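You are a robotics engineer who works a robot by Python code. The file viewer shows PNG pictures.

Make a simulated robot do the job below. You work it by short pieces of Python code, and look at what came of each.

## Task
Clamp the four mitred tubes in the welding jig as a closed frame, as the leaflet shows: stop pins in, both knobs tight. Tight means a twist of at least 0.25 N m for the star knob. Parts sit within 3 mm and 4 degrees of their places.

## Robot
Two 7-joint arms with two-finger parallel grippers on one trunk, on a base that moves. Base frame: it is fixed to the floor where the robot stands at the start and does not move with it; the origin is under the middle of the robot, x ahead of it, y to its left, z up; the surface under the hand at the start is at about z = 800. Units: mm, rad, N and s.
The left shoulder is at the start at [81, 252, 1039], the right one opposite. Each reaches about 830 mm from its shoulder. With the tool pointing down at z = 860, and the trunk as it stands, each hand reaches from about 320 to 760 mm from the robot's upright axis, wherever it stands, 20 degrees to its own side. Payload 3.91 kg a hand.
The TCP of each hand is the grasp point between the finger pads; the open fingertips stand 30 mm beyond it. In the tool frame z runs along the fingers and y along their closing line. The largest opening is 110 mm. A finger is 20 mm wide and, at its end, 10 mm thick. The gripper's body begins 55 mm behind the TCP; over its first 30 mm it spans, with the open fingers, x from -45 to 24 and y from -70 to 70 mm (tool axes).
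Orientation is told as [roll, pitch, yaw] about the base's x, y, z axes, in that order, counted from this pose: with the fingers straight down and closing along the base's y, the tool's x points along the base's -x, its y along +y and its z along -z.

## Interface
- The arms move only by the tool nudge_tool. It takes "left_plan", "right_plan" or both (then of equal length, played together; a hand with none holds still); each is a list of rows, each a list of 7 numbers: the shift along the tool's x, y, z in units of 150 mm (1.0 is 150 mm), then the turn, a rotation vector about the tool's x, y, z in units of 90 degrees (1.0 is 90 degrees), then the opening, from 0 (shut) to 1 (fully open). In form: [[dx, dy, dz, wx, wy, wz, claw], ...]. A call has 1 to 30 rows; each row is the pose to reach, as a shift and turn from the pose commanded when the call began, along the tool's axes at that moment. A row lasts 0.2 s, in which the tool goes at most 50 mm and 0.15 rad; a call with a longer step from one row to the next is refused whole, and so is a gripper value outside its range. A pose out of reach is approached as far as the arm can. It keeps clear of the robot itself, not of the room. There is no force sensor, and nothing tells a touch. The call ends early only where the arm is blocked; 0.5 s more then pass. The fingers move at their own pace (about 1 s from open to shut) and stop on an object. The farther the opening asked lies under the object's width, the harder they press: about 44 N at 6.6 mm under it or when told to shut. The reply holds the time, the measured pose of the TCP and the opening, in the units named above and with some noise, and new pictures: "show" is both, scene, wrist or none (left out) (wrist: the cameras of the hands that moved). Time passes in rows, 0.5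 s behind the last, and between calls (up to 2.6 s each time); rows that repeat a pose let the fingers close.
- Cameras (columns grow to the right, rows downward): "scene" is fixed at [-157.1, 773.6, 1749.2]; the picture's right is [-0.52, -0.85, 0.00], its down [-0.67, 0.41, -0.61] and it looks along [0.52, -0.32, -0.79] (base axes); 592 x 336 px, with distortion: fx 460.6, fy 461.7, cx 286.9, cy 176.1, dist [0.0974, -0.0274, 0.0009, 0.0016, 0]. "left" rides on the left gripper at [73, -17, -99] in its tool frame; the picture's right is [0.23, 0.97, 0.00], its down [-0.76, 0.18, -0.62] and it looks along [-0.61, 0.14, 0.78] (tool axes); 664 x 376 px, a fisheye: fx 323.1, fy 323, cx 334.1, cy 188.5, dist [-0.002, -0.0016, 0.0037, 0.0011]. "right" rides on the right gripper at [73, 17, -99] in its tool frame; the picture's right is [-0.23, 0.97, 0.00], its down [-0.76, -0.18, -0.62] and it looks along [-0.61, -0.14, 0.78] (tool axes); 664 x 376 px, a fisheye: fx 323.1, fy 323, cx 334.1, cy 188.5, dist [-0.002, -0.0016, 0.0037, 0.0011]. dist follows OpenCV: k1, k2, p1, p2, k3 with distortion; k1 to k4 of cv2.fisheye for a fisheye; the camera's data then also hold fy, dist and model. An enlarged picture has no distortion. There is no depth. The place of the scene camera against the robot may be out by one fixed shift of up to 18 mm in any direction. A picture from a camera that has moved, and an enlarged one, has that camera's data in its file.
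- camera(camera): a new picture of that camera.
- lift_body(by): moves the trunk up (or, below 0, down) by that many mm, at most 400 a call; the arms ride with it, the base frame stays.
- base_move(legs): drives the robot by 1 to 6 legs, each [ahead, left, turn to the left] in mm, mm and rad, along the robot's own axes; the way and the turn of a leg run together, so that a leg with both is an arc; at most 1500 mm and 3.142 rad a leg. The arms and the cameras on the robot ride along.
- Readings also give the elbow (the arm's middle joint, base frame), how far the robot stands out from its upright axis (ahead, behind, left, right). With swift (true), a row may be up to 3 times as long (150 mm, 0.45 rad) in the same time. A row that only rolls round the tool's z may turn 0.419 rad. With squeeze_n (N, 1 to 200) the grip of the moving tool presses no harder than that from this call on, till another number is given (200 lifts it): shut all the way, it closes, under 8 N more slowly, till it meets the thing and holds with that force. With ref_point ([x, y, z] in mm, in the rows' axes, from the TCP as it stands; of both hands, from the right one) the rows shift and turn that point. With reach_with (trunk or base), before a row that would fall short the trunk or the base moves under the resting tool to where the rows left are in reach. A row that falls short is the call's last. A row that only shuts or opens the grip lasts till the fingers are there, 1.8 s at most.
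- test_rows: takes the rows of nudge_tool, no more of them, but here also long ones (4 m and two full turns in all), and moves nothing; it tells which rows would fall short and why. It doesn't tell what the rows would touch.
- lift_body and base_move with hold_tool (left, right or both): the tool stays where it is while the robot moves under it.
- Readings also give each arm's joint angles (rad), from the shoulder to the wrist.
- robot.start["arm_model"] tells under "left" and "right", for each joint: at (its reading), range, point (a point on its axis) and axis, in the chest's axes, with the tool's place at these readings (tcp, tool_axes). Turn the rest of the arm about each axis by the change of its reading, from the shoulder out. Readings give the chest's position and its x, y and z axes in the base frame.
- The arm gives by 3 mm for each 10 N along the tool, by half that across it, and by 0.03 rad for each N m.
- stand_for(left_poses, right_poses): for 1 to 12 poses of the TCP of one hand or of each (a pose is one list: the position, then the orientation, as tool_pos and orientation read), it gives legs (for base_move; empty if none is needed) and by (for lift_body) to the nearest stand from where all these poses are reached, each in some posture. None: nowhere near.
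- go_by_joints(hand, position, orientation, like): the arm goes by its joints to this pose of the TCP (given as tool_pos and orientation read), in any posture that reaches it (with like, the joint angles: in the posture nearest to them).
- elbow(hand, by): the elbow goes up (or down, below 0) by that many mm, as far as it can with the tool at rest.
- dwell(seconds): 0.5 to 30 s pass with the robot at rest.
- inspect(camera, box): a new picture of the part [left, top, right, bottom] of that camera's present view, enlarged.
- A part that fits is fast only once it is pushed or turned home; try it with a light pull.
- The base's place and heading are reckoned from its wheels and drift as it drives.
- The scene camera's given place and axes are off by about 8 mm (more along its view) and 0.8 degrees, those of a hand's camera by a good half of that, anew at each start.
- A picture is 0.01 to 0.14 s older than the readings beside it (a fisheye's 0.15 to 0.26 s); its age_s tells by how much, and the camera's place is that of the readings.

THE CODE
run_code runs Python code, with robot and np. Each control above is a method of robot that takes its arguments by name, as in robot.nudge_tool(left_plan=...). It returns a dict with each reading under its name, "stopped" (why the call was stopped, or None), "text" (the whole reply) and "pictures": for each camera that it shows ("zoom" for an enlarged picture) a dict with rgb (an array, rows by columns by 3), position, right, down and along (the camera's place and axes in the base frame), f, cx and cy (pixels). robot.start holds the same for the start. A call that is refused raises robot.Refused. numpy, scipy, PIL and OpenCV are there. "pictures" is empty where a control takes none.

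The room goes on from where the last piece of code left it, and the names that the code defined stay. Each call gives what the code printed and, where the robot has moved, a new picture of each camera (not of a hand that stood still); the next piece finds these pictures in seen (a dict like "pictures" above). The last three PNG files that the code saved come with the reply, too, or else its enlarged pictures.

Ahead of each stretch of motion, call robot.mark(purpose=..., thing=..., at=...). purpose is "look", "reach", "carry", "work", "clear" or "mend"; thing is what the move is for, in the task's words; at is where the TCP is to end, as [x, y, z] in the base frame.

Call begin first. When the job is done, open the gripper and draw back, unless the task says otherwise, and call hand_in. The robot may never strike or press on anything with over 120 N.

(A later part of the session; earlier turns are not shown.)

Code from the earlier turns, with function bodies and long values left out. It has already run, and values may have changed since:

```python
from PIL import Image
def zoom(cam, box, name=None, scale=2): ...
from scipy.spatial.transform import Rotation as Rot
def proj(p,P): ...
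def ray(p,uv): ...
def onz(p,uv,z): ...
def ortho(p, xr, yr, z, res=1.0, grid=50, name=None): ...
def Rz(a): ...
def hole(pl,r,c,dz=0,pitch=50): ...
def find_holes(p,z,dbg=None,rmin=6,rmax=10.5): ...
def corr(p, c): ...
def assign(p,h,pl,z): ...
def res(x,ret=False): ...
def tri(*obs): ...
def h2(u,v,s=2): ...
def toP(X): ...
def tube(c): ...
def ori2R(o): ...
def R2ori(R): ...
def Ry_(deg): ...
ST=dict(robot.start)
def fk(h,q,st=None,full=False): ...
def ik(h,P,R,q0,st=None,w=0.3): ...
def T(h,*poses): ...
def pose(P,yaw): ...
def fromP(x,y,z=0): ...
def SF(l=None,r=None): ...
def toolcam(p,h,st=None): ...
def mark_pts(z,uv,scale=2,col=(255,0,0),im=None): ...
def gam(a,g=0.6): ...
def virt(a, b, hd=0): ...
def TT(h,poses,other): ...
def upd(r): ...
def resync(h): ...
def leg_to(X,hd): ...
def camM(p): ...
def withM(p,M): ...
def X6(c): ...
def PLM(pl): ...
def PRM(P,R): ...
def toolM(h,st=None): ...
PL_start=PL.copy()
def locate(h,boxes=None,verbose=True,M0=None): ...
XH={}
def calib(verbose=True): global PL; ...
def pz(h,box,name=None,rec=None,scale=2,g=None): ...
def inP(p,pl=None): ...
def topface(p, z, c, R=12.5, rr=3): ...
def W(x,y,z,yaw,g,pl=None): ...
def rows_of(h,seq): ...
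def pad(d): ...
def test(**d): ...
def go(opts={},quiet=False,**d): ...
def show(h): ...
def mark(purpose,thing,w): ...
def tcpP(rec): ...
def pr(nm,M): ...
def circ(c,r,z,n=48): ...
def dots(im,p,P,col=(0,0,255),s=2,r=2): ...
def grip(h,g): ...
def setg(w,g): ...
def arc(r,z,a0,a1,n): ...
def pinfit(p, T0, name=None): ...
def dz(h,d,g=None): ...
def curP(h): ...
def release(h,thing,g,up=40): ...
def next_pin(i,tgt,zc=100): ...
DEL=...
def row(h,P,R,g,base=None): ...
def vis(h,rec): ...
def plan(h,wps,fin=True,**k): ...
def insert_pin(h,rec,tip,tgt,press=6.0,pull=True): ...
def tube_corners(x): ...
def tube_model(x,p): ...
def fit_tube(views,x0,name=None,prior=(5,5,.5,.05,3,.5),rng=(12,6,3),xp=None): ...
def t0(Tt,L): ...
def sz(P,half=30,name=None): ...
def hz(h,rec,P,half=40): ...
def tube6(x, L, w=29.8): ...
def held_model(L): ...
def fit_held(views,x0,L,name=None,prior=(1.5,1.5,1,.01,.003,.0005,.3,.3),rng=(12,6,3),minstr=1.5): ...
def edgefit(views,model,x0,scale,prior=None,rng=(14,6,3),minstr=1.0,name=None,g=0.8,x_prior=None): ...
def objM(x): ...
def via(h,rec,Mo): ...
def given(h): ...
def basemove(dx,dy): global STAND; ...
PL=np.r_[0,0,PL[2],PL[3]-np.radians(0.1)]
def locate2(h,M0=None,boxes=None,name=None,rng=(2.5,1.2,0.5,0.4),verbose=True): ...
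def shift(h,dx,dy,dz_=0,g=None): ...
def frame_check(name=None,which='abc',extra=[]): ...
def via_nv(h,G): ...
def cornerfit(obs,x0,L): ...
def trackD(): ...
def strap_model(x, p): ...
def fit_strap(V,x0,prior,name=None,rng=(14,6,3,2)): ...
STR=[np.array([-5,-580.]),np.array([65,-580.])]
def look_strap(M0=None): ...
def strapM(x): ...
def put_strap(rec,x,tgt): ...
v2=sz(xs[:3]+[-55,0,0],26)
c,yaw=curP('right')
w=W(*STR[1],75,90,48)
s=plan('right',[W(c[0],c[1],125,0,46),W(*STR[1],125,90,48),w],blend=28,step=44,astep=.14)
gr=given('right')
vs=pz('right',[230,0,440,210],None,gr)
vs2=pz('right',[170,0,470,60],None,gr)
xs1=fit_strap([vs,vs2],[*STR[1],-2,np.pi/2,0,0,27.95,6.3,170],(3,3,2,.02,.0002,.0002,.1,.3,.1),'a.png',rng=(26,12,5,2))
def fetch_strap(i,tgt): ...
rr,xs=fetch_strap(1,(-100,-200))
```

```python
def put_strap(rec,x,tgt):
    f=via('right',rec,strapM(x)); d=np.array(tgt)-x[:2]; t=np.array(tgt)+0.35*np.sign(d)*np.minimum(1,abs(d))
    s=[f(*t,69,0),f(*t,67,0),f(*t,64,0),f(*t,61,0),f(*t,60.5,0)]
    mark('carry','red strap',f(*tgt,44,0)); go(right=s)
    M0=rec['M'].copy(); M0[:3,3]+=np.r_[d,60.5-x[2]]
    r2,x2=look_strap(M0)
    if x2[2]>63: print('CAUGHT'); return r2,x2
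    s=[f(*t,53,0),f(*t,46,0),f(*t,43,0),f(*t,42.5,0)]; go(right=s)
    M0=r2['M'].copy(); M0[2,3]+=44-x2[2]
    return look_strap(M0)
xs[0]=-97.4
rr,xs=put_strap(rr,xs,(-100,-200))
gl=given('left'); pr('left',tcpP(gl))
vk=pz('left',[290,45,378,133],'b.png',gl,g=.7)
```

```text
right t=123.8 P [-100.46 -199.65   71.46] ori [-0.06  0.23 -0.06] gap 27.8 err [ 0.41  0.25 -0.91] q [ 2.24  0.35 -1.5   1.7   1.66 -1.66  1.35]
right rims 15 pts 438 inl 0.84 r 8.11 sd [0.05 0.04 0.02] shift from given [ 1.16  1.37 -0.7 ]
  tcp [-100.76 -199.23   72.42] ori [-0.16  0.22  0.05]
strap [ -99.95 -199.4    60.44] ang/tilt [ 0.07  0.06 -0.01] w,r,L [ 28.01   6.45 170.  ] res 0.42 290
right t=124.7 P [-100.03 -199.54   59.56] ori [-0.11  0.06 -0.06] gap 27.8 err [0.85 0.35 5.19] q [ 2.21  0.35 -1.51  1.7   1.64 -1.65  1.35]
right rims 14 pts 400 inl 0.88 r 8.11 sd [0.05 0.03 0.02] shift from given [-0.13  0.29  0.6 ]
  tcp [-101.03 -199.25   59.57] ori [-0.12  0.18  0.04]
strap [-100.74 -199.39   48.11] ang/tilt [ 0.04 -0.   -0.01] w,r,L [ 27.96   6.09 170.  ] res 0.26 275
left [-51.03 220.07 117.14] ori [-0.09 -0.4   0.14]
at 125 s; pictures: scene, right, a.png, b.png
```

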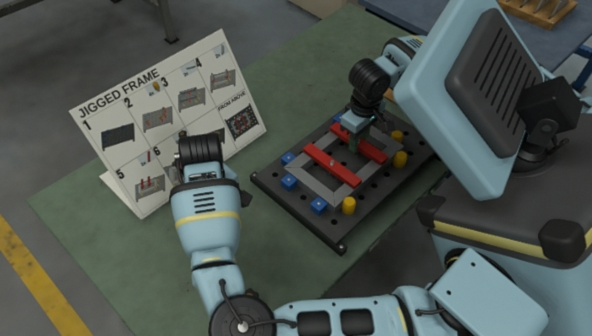

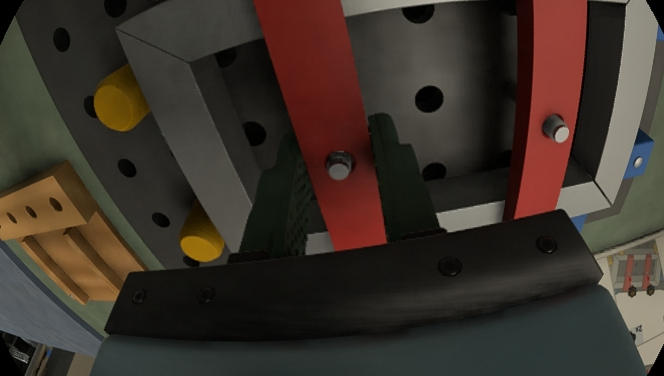

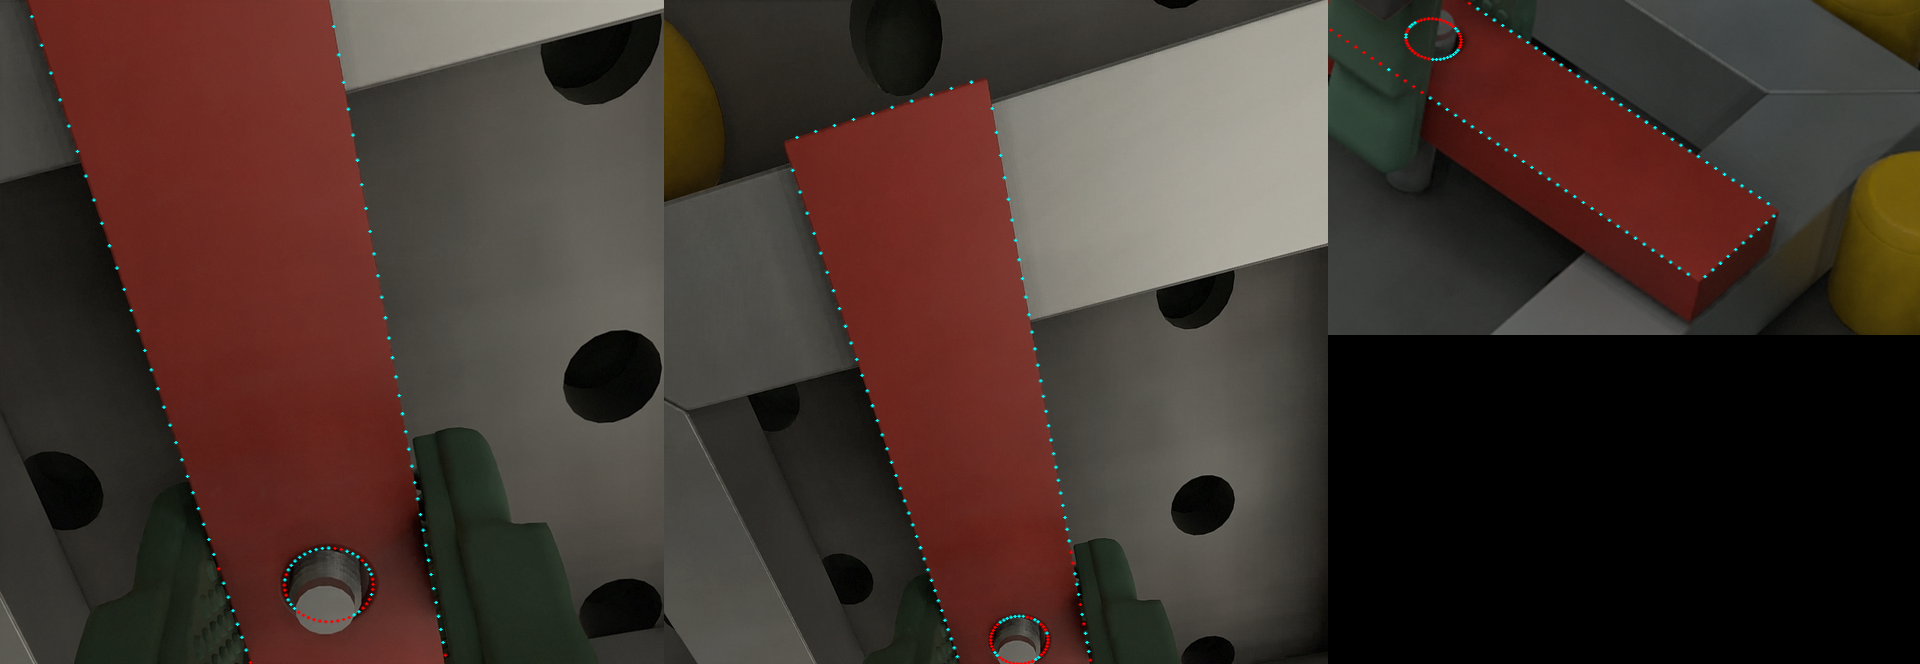

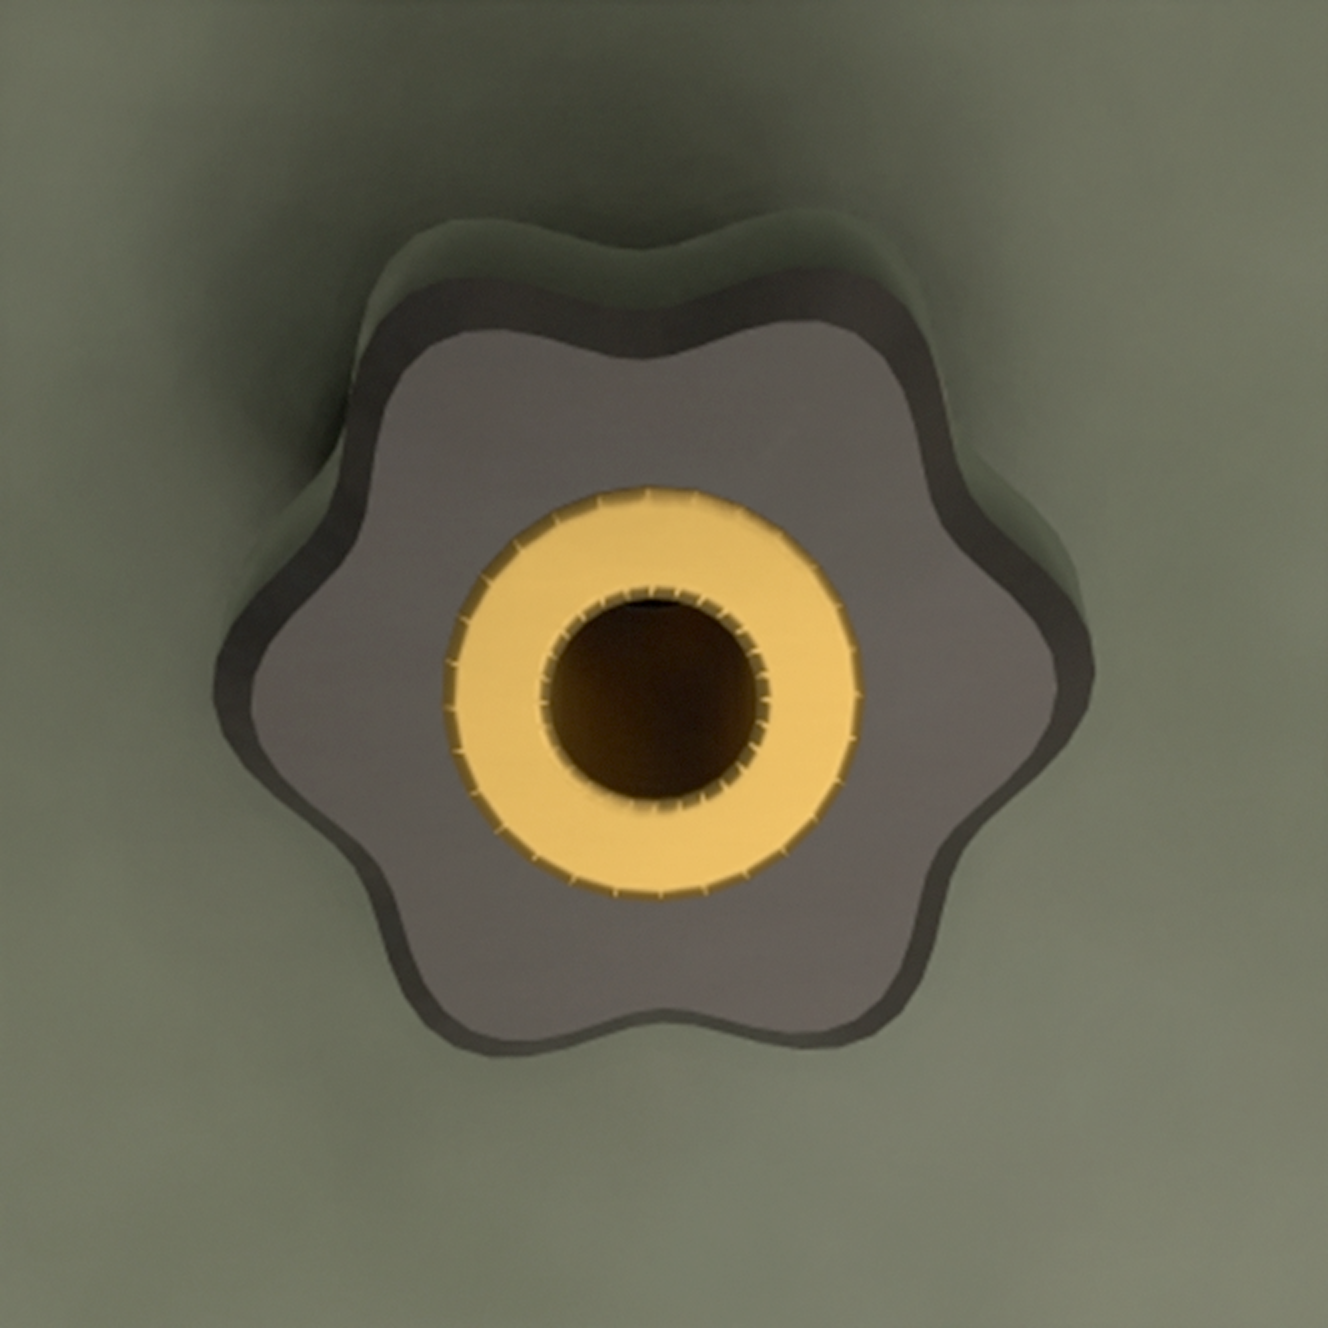

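```python
s=[shift('right',0,0,5.5),shift('right',1.0,-0.8,6.5),shift('right',1.0,-0.8,4),shift('right',1.0,-0.8,0.5),shift('right',1.0,-0.8,0)]
mark('mend','red strap',s[-1]); go(right=s+[s[-1]])
M0=rr['M'].copy(); M0[:3,3]+=[0.7,-0.6,-3]
rr,xs=look_strap(M0)
```

```text
right t=126.0 P [-100.28 -200.61   54.26] ori [-0.06  0.17  0.05] gap 27.8 err [-0.4   0.08 -0.11] q [ 2.21  0.35 -1.51  1.7   1.63 -1.64  1.34]
right rims 13 pts 386 inl 0.88 r 8.12 sd [0.04 0.03 0.02] shift from given [ 0.13  0.9  -0.07]
  tcp [-100.22 -199.62   55.43] ori [-0.09  0.13  0.03]
strap [ -99.9  -199.74   44.06] ang/tilt [ 0.01  0.01 -0.  ] w,r,L [ 27.94   6.01 170.  ] res 0.25 276
at 126 s; pictures: scene, right, b.png, a.png
```

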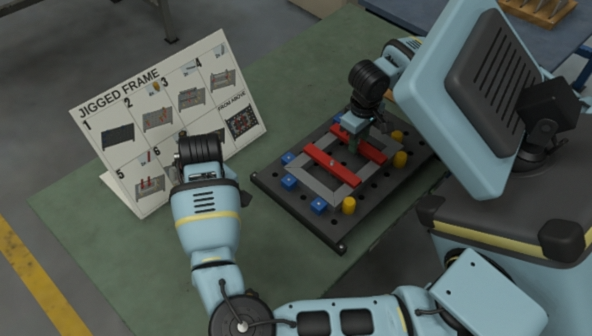

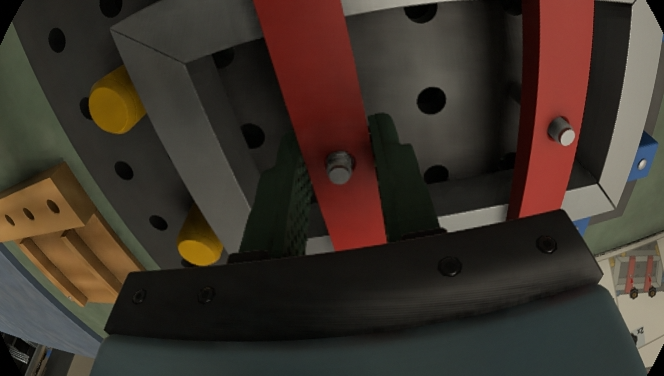

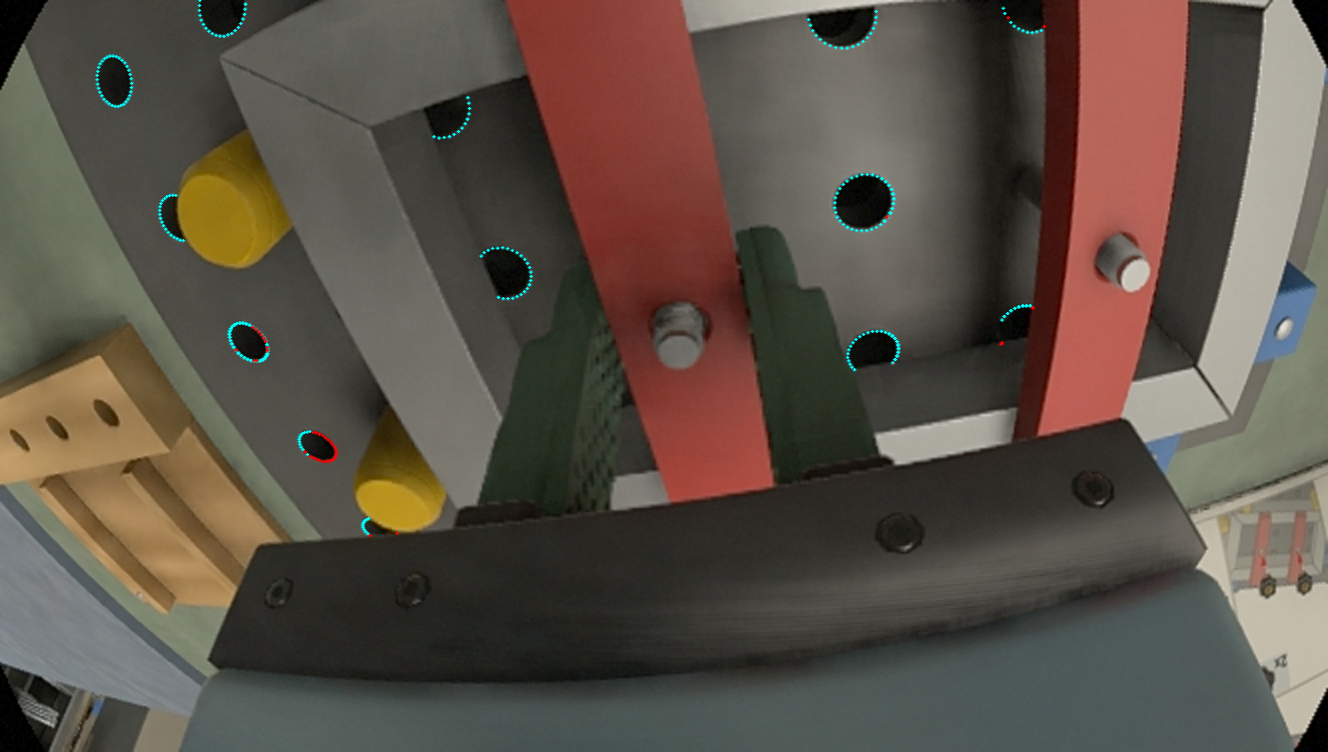

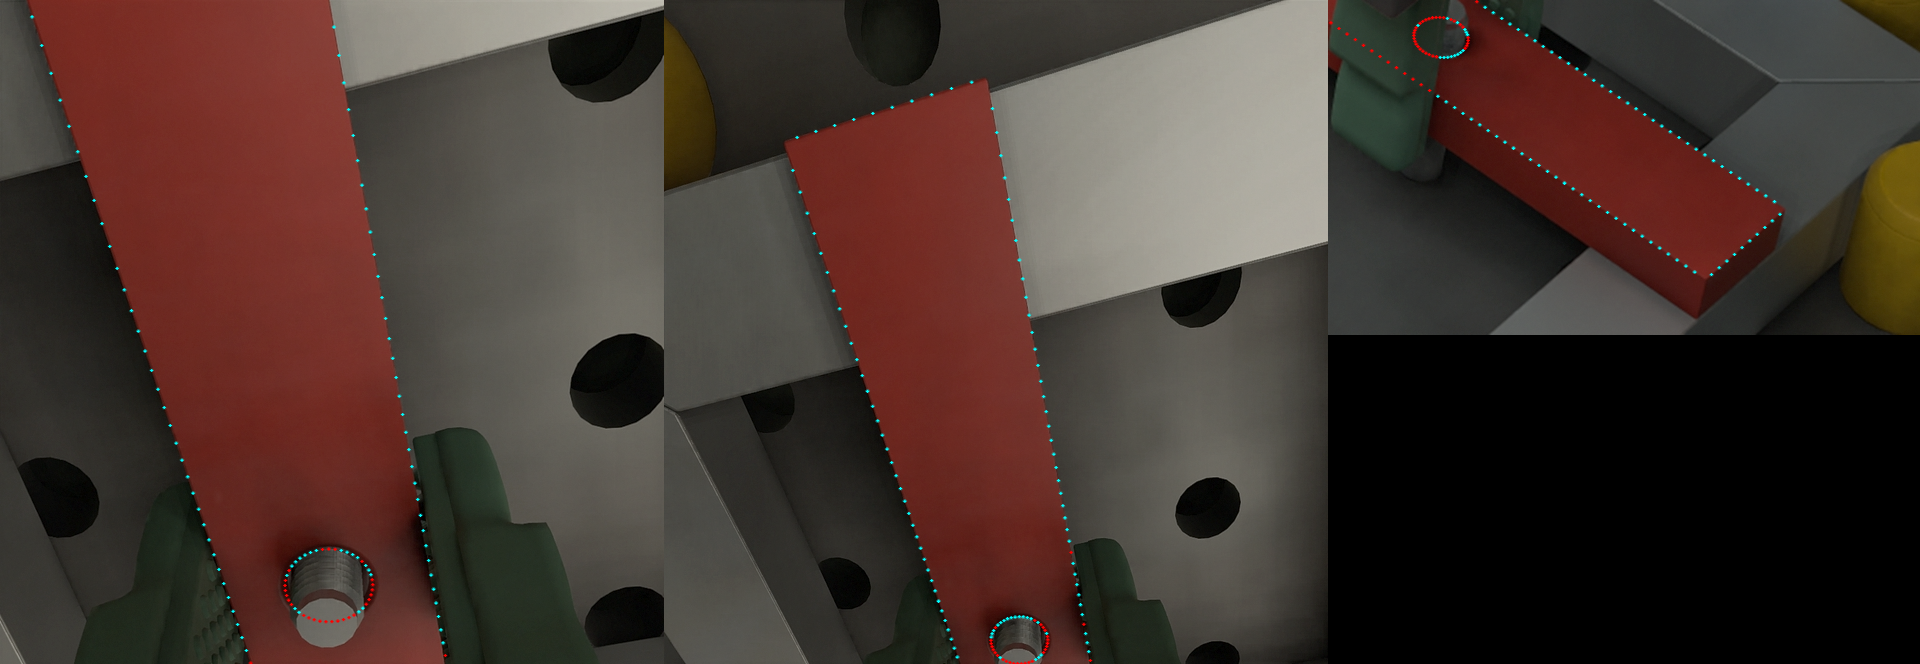

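```python
rl=locate2('left',rng=(5,2.5,1,.5,.4))
K=[toP_ for toP_ in (Rz(-PL_start[3])@(np.array([372.7,619.87,827.7])-PL_start[:3]),Rz(-PL_start[3])@(np.array([215.46,626.95,827.6])-PL_start[:3]))]; print(K)
def star(r0,a,z,phi,t0=0,t1=358,n=120):
    t=np.radians(np.linspace(t0,t1,n)); r=r0+a*np.cos(6*(t-phi)); dr=-6*a*np.sin(6*(t-phi))
    Tn=np.c_[dr*np.cos(t)-r*np.sin(t),dr*np.sin(t)+r*np.cos(t),np.zeros(n)]
    return np.c_[r*np.cos(t),r*np.sin(t),np.full(n,z)],Tn/np.linalg.norm(Tn,axis=1,keepdims=True)
def knob_model(x,p):
    # top centre, lobe angle, tilt x, tilt y, star r0, star a, ring r, bore r, ring height
    parts=[star(x[6],x[7],-x[10],x[3]),arc(x[8],0,0,352,45),arc(x[9],0,0,350,30)]
    R=Rot.from_rotvec([x[4],x[5],0]).as_matrix()
    return np.vstack([a for a,b in parts])@R.T+x[:3],np.vstack([b for a,b in parts])@R.T
def fit_knob(V,x0,prior,name=None,rng=(10,5,3),minstr=1.0):
    x,e,n=edgefit(V,knob_model,x0,[1,1,1,.01,.01,.01,1,1,1,1,1],prior=prior,name=name,rng=rng,minstr=minstr)
    print('knob',x[:3],'lobe %.1f'%np.degrees(x[3]),'tilt',np.degrees(x[4:6]),'shape',x[6:],'res %.2f'%e,n); return x
P_=onz(vk,[h2(654,697),h2(252,697),h2(1057,685),h2(641,358),h2(663,1009),h2(214,690),h2(1095,672),h2(455,694),h2(552,698)],-12); c=P_[0]
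for q in P_[1:]: print(np.linalg.norm(q-c),np.degrees(np.arctan2(*(q-c)[[1,0]])))
print(c)
ks=[sz(K[0],14),sz(K[1],14)]
ph=np.arctan2(*(P_[2]-P_[1])[[1,0]])
xk=fit_knob([vk],[*c,ph,0,0,17.8,2,9.8,5.1,0.3],(2,2,.1,.1,.0002,.0002,1,1,1,1,.01),'a.png')
Image.fromarray(np.hstack([gam(k['rgb'],.6) for k in ks])).save('b.png')
```

```text
few 2
[array([-40.35, 221.86, -12.14]), array([-192.13,  263.52,  -12.24])]
20.888998071198117 -76.72903509540197
20.929092810582656 105.01226352988485
17.14755627886246 -164.5929780315542
17.362628713368956 14.874353391627002
22.842175674503476 -77.65959273662465
22.88748870473081 106.58338083262235
10.339091958165652 -77.61083468999358
5.302694350948956 -76.1555548771343
[-39.66 221.09 -12.  ]
knob [-39.43 221.1  -12.  ] lobe 104.9 tilt [-0. -0.] shape [19.1   1.86 10.39  5.36  0.3 ] res 0.19 188
at 126 s; pictures: a.png, b.png
```

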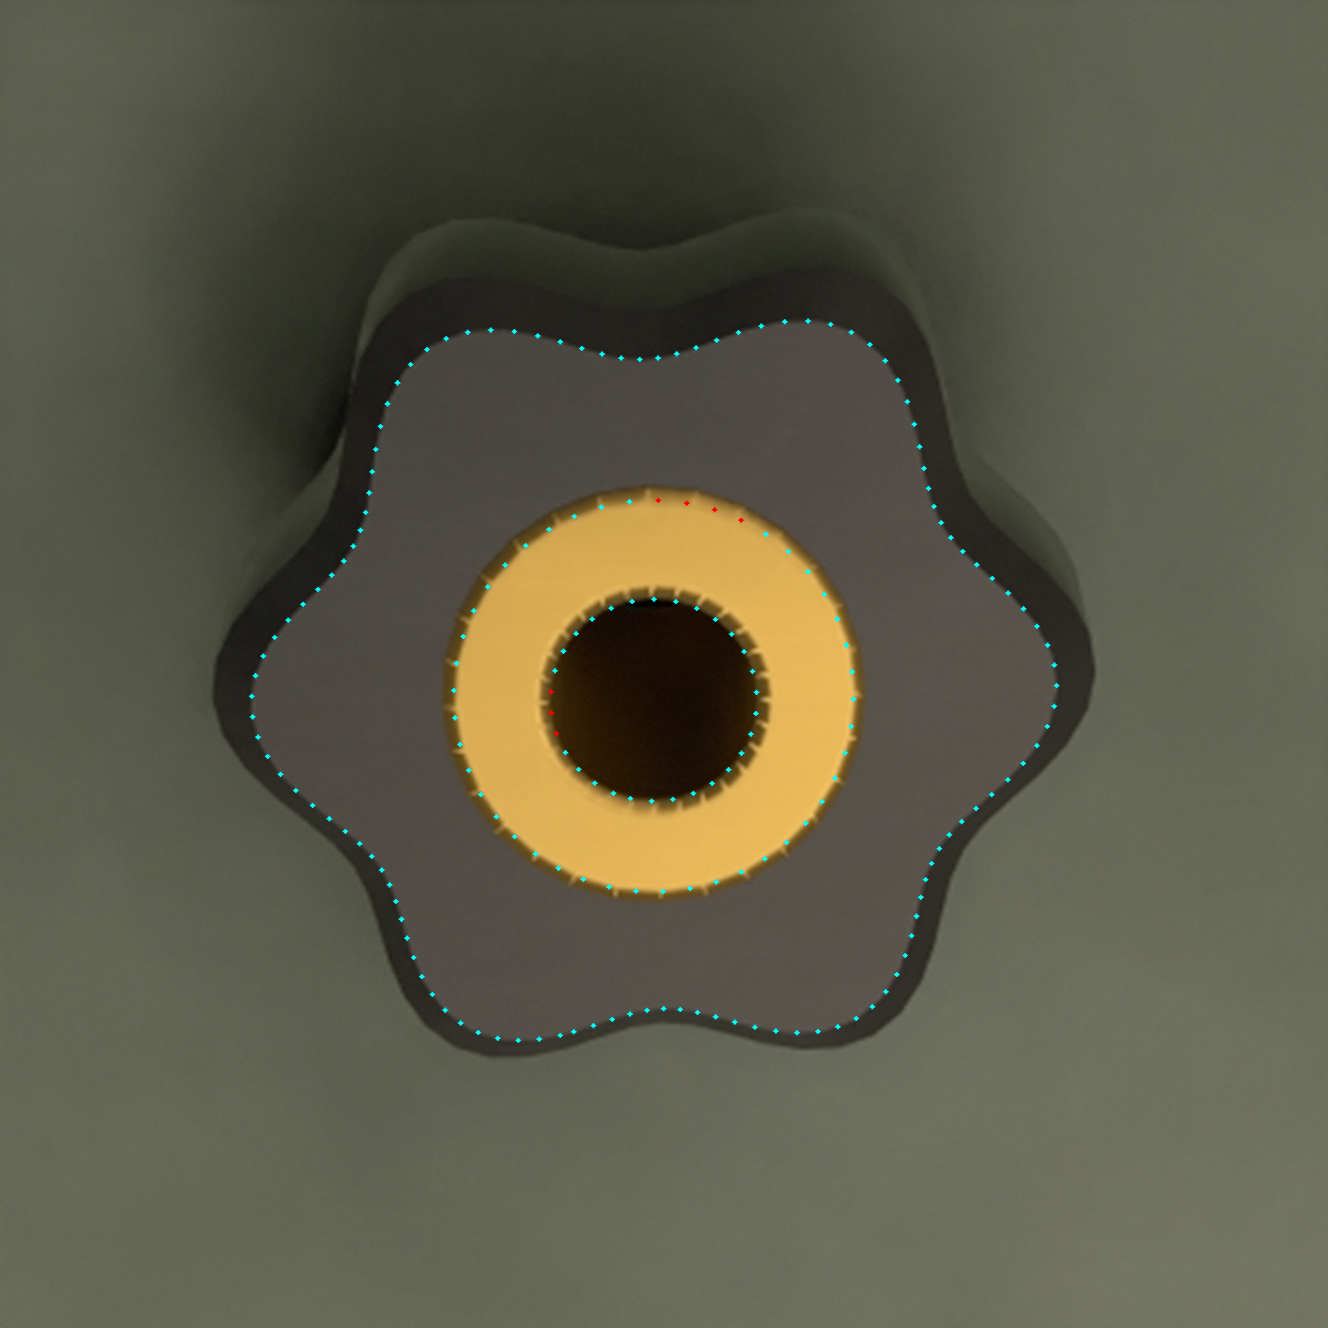

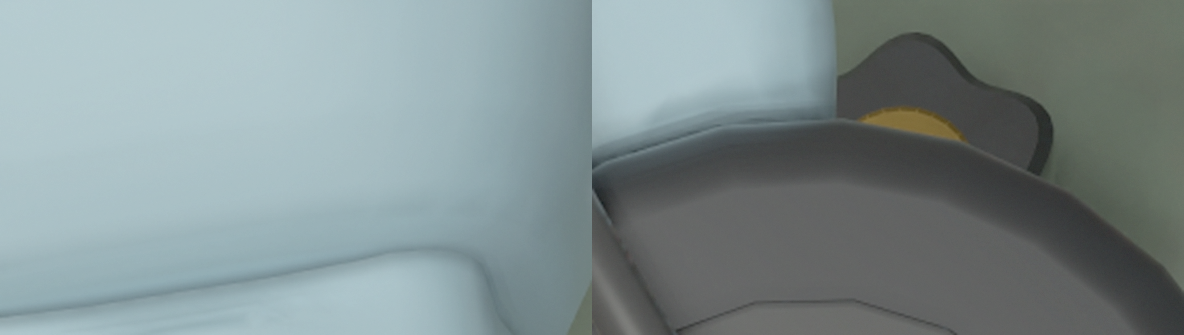

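```python
KS=xk[6:].copy()
vis('left',gl); 
mark('clear','red strap',grip('right',46)); go(right=[dz('right',1.5,46)],quiet=True)
c,yaw=curP('right')
yk=np.degrees(xk[3])-60
wr=W(-60,-425,125,0,46); wl=W(xk[0],xk[1],-2,yk,60)
sr=plan('right',[W(c[0],c[1],125,0,46),wr],step=42)
sl=plan('left',[W(xk[0],xk[1],45,yk,60),wl],n=len(sr)-1)
print(len(sl),len(sr),test(left=sl,right=sr))
mark('reach','star knob',wl)
go(left=sl+[setg(wl,0)],right=sr,opts=dict())
gl=given('left'); Tm=tcpP(gl); pr('left',Tm)
vk=pz('left',[255,80,415,240],None,gl)
xh=fit_knob([vk],[*(Tm[:3,3]+[0,0,-10]),np.radians(yk),0,0,*KS],(2,2,2,.05,.002,.002,.01,.01,.01,.01,.01),'a.png',rng=(24,10,4,2))
print('in tool',Tm[:3,:3].T@(xh[:3]-Tm[:3,3]))
for y0 in (80,90,100):
    print(y0,test(left=[W(xk[0],xk[1],120,yk,0),W(-100,-200,130,y0,0),W(-100,-200,90,y0,0)]+[W(-100,-200,90,y0-80*k,0) for k in (1,2,3,4)]))
```

```text
10 10 every row is in reach
left t=130.0 P [-39.76 222.11  -4.64] ori [ 0.23  0.   44.97] gap 44.4 err [-0.33  1.01 -2.64] q [ 2.12  1.01 -1.57  1.59  1.55 -1.55  1.37]
right t=130.0 P [ -60.26 -424.98  123.86] ori [-0.06  0.    0.05] gap 46.0 err [-0.26  0.02 -1.14] q [ 2.27  0.83 -1.41  1.68  1.68 -1.81  0.86]
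left [-38.75 220.03  -4.55] ori [ 0.24 -0.1  45.03]
knob [-38.87 220.16 -13.38] lobe 45.0 tilt [-0.   -0.01] shape [19.1   1.86 10.39  5.36  0.3 ] res 0.28 179
in tool [0.   0.14 8.83]
80 left hand would fall short: row 6, 7 (row 6: the arm would meet the robot's body; short by 0.0 mm and 1.449 rad; another posture of the arm reaches the last pose; with reach_with the robot looks for a place from which the rows are in reach)
90 left hand would fall short: row 6, 7 (row 6: the arm would meet the robot's body; short by 0.0 mm and 1.623 rad; another posture of the arm reaches the last pose; with reach_with the robot looks for a place from which the rows are in reach)
100 left hand would fall short: row 6, 7 (row 6: the arm would meet the robot's body; short by 0.0 mm and 1.798 rad; another posture of the arm reaches the last pose; with reach_with the robot looks for a place from which the rows are in reach)
at 130 s; pictures: scene, right, left, a.png
```

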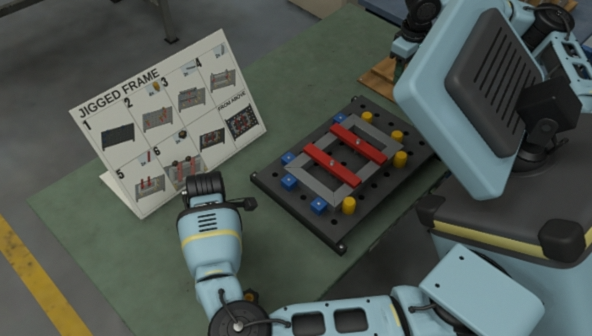

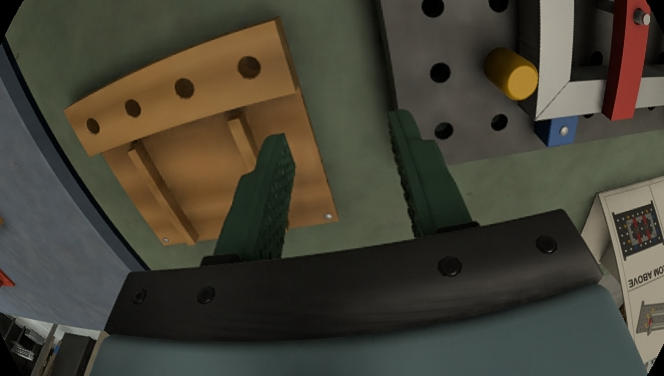

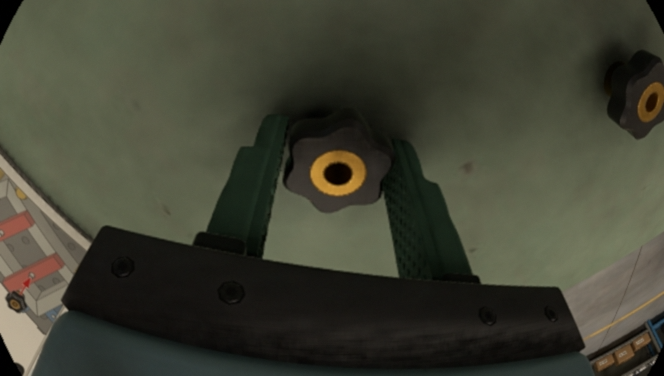

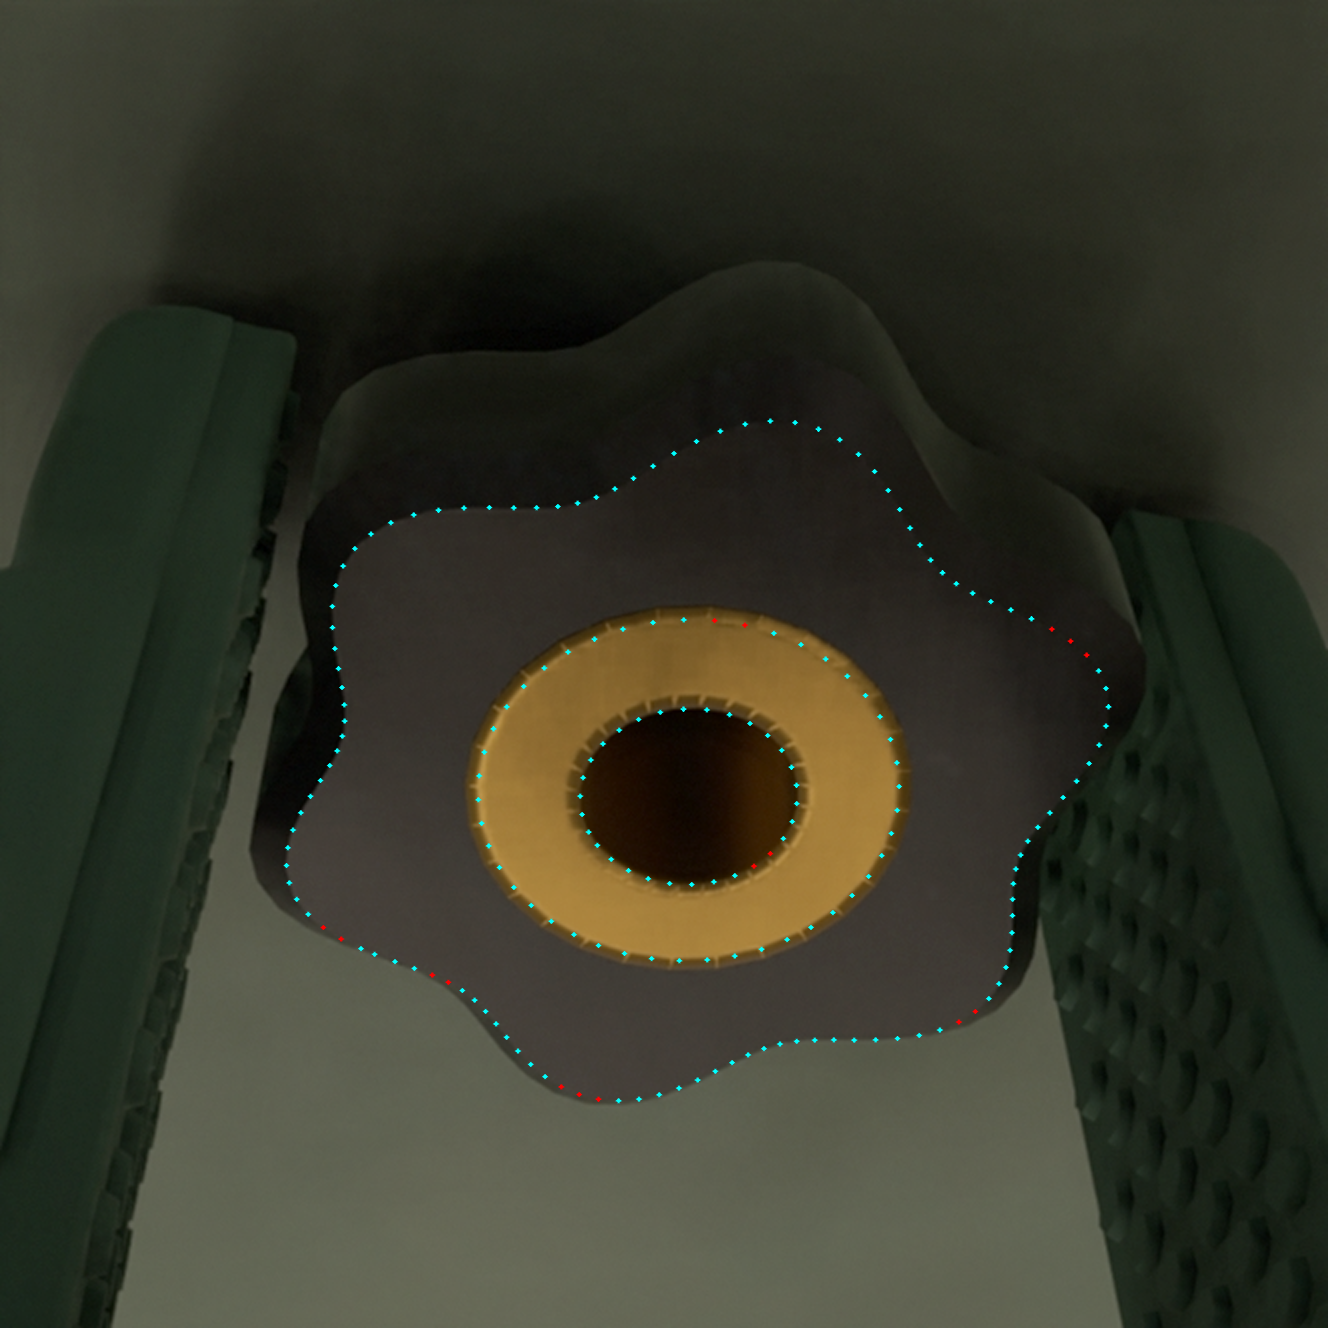

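```python
tk=withM(vk,XH['left'])
for uv in ((295,338),(1128,512)):
    d=ray(tk,h2(*uv))[0]; print(tk['position']+d*(30-tk['position'][2])/d[2])
for sy in (-200,-100):
    ys=list(range(100,-260,-15))
    print(sy,test(left=[W(xk[0],xk[1],120,yk,0),W(-100,sy,130,80,0),W(-100,sy,86,80,0)]+[W(-100,sy,86,y,0) for y in ys]))
    print([(i+4,y) for i,y in enumerate(ys)])
    ys=list(range(80,180,10))
    print(sy,test(left=[W(xk[0],xk[1],120,yk,0),W(-100,sy,130,80,0),W(-100,sy,86,80,0)]+[W(-100,sy,86,y,0) for y in ys]))
```

```text
[  9.49 -23.    30.  ]
[ 9.52 23.12 30.  ]
-200 left hand would fall short: row 20, 21, 22, 23, 24, 25, 26, 27 (row 20: the arm would meet the robot's body; short by 0.0 mm and 1.798 rad; another posture of the arm reaches the last pose; with reach_with the robot looks for a place from which the rows are in reach)
[(4, 100), (5, 85), (6, 70), (7, 55), (8, 40), (9, 25), (10, 10), (11, -5), (12, -20), (13, -35), (14, -50), (15, -65), (16, -80), (17, -95), (18, -110), (19, -125), (20, -140), (21, -155), (22, -170), (23, -185), (24, -200), (25, -215), (26, -230), (27, -245)]
-200 left hand would fall short: row 8, 9, 10, 11, 12, 13 (row 8: the arm would meet the robot's body; short by 0.0 mm and 0.052 rad; another posture of the arm reaches the last pose; with reach_with the robot looks for a place from which the rows are in reach)
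-100 left hand would fall short: row 20, 21, 22, 23, 24, 25, 26, 27 (row 20: joint 1, 7 at its end (1 is at the shoulder); short by 2.0 mm and 1.78 rad; another posture of the arm reaches the last pose; with reach_with the robot looks for a place from which the rows are in reach)
[(4, 100), (5, 85), (6, 70), (7, 55), (8, 40), (9, 25), (10, 10), (11, -5), (12, -20), (13, -35), (14, -50), (15, -65), (16, -80), (17, -95), (18, -110), (19, -125), (20, -140), (21, -155), (22, -170), (23, -185), (24, -200), (25, -215), (26, -230), (27, -245)]
-100 left hand would fall short: row 9, 10, 11, 12, 13 (row 9: joint 1, 7 at its end (1 is at the shoulder); short by 3.0 mm and 0.192 rad; another posture of the arm reaches the last pose; with reach_with the robot looks for a place from which the rows are in reach)
at 130 s; pictures: scene
```

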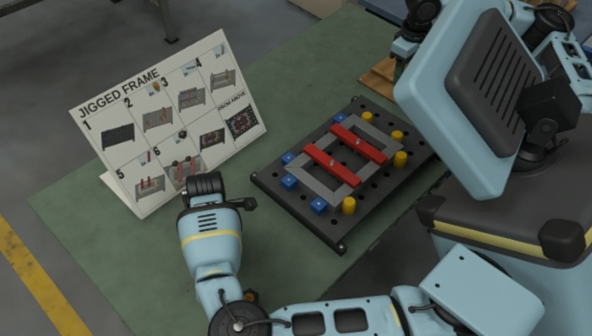

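```python
def rows_of(h,seq):
    out=[]; prev=np.zeros(3)
    for s in seq:
        r=row(h,*s); v=np.array(r[3:6])*np.pi/2; a=np.linalg.norm(v)
        if a>1e-6:
            v=min([v/a*(a+2*np.pi*k) for k in(-1,0,1)],key=lambda u:np.linalg.norm(u-prev))
        prev=v; r[3:6]=[float(t) for t in v/(np.pi/2)]; out.append([float(t) for t in r])
    return out
for sy in (-200,-100):
    ys=list(range(95,-260,-15))
    print(sy,test(left=[W(xk[0],xk[1],120,yk,0),W(-100,sy,130,80,0),W(-100,sy,86,80,0)]+[W(-100,sy,86,y,0) for y in ys]))
print([(i+4,y) for i,y in enumerate(ys)])
```

```text
-200 every row is in reach
-100 every row is in reach
[(4, 95), (5, 80), (6, 65), (7, 50), (8, 35), (9, 20), (10, 5), (11, -10), (12, -25), (13, -40), (14, -55), (15, -70), (16, -85), (17, -100), (18, -115), (19, -130), (20, -145), (21, -160), (22, -175), (23, -190), (24, -205), (25, -220), (26, -235), (27, -250)]
at 130 s; pictures: scene
```

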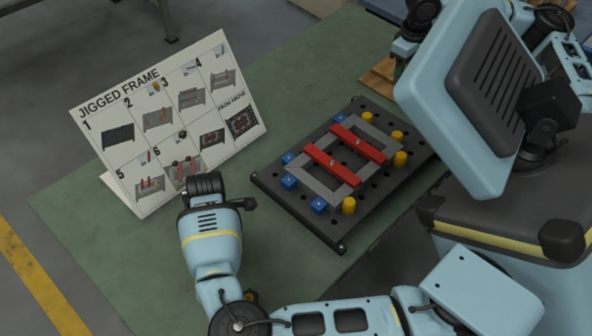

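```python
vis('left',gl)
w=W(-100,-200,97,80,0)
s=plan('left',[W(xk[0],xk[1],132,yk,0),W(-100,-200,132,80,0),w],blend=28,step=44)
mark('carry','star knob',w); go(left=s+[w])
def look_knob(M0=None,x0=None,name='a.png',scene=True):
    rec=locate2('left',M0=M0,rng=(4,2,1,.5,.4),name='b.png'); Tm=tcpP(rec)
    vk=pz('left',[255,80,415,240],None,rec); e=R2ori(Tm[:3,:3])
    if x0 is None: x0=np.r_[Tm[:3,3]+Tm[:3,:3]@KT,e[2]]
    ax=-Tm[:3,2]
    x=fit_knob([vk],[*x0,-ax[1],ax[0],*KS],(2,2,2,.05,.004,.004,.01,.01,.01,.01,.01),name,rng=(16,8,4,2))
    print('   in tool',Tm[:3,:3].T@(x[:3]-Tm[:3,3]),'rel lobe %.2f'%np.degrees(x[3]-e[2]))
    return rec,x
KT=np.array([0,0.14,8.8])
rl,xh=look_knob()
rr=locate2('right',rng=(4,2,1,.5,.4))
vr=hz('right',rr,[-100,-200,66],32); vs_=sz([-100,-200,66],22)
Image.fromarray(np.hstack([gam(vr['rgb'],.6),np.pad(gam(vs_['rgb'],.6),((0,664-vs_['rgb'].shape[0]),(0,0),(0,0)))])).save('c.png')
```

```text
left t=133.5 P [ -97.95 -198.99   96.16] ori [-0.17  0.17 79.92] gap 44.4 err [ 2.05  1.01 -0.84] q [ 2.34  0.09 -1.54  1.45  1.75 -1.64  2.77]
left rims 12 pts 217 inl 0.74 r 8.08 sd [0.07 0.09 0.03] shift from given [-0.65  0.89  2.09]
  tcp [ -98.03 -199.27   98.71] ori [ 0.1  -0.1  79.85]
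knob [ -98.18 -199.19   89.87] lobe 79.8 tilt [ 0.08 -0.03] shape [19.1   1.86 10.39  5.36  0.3 ] res 0.31 174
   in tool [-0.04  0.15  8.84] rel lobe -0.02
right rims 8 pts 339 inl 0.89 r 8.10 sd [0.04 0.11 0.06] shift from given [ 0.04  0.3  -1.37]
  tcp [ -61.4  -423.86  123.92] ori [ 0.01 -0.1   0.05]
at 134 s; pictures: scene, left, b.png, a.png, c.png
```

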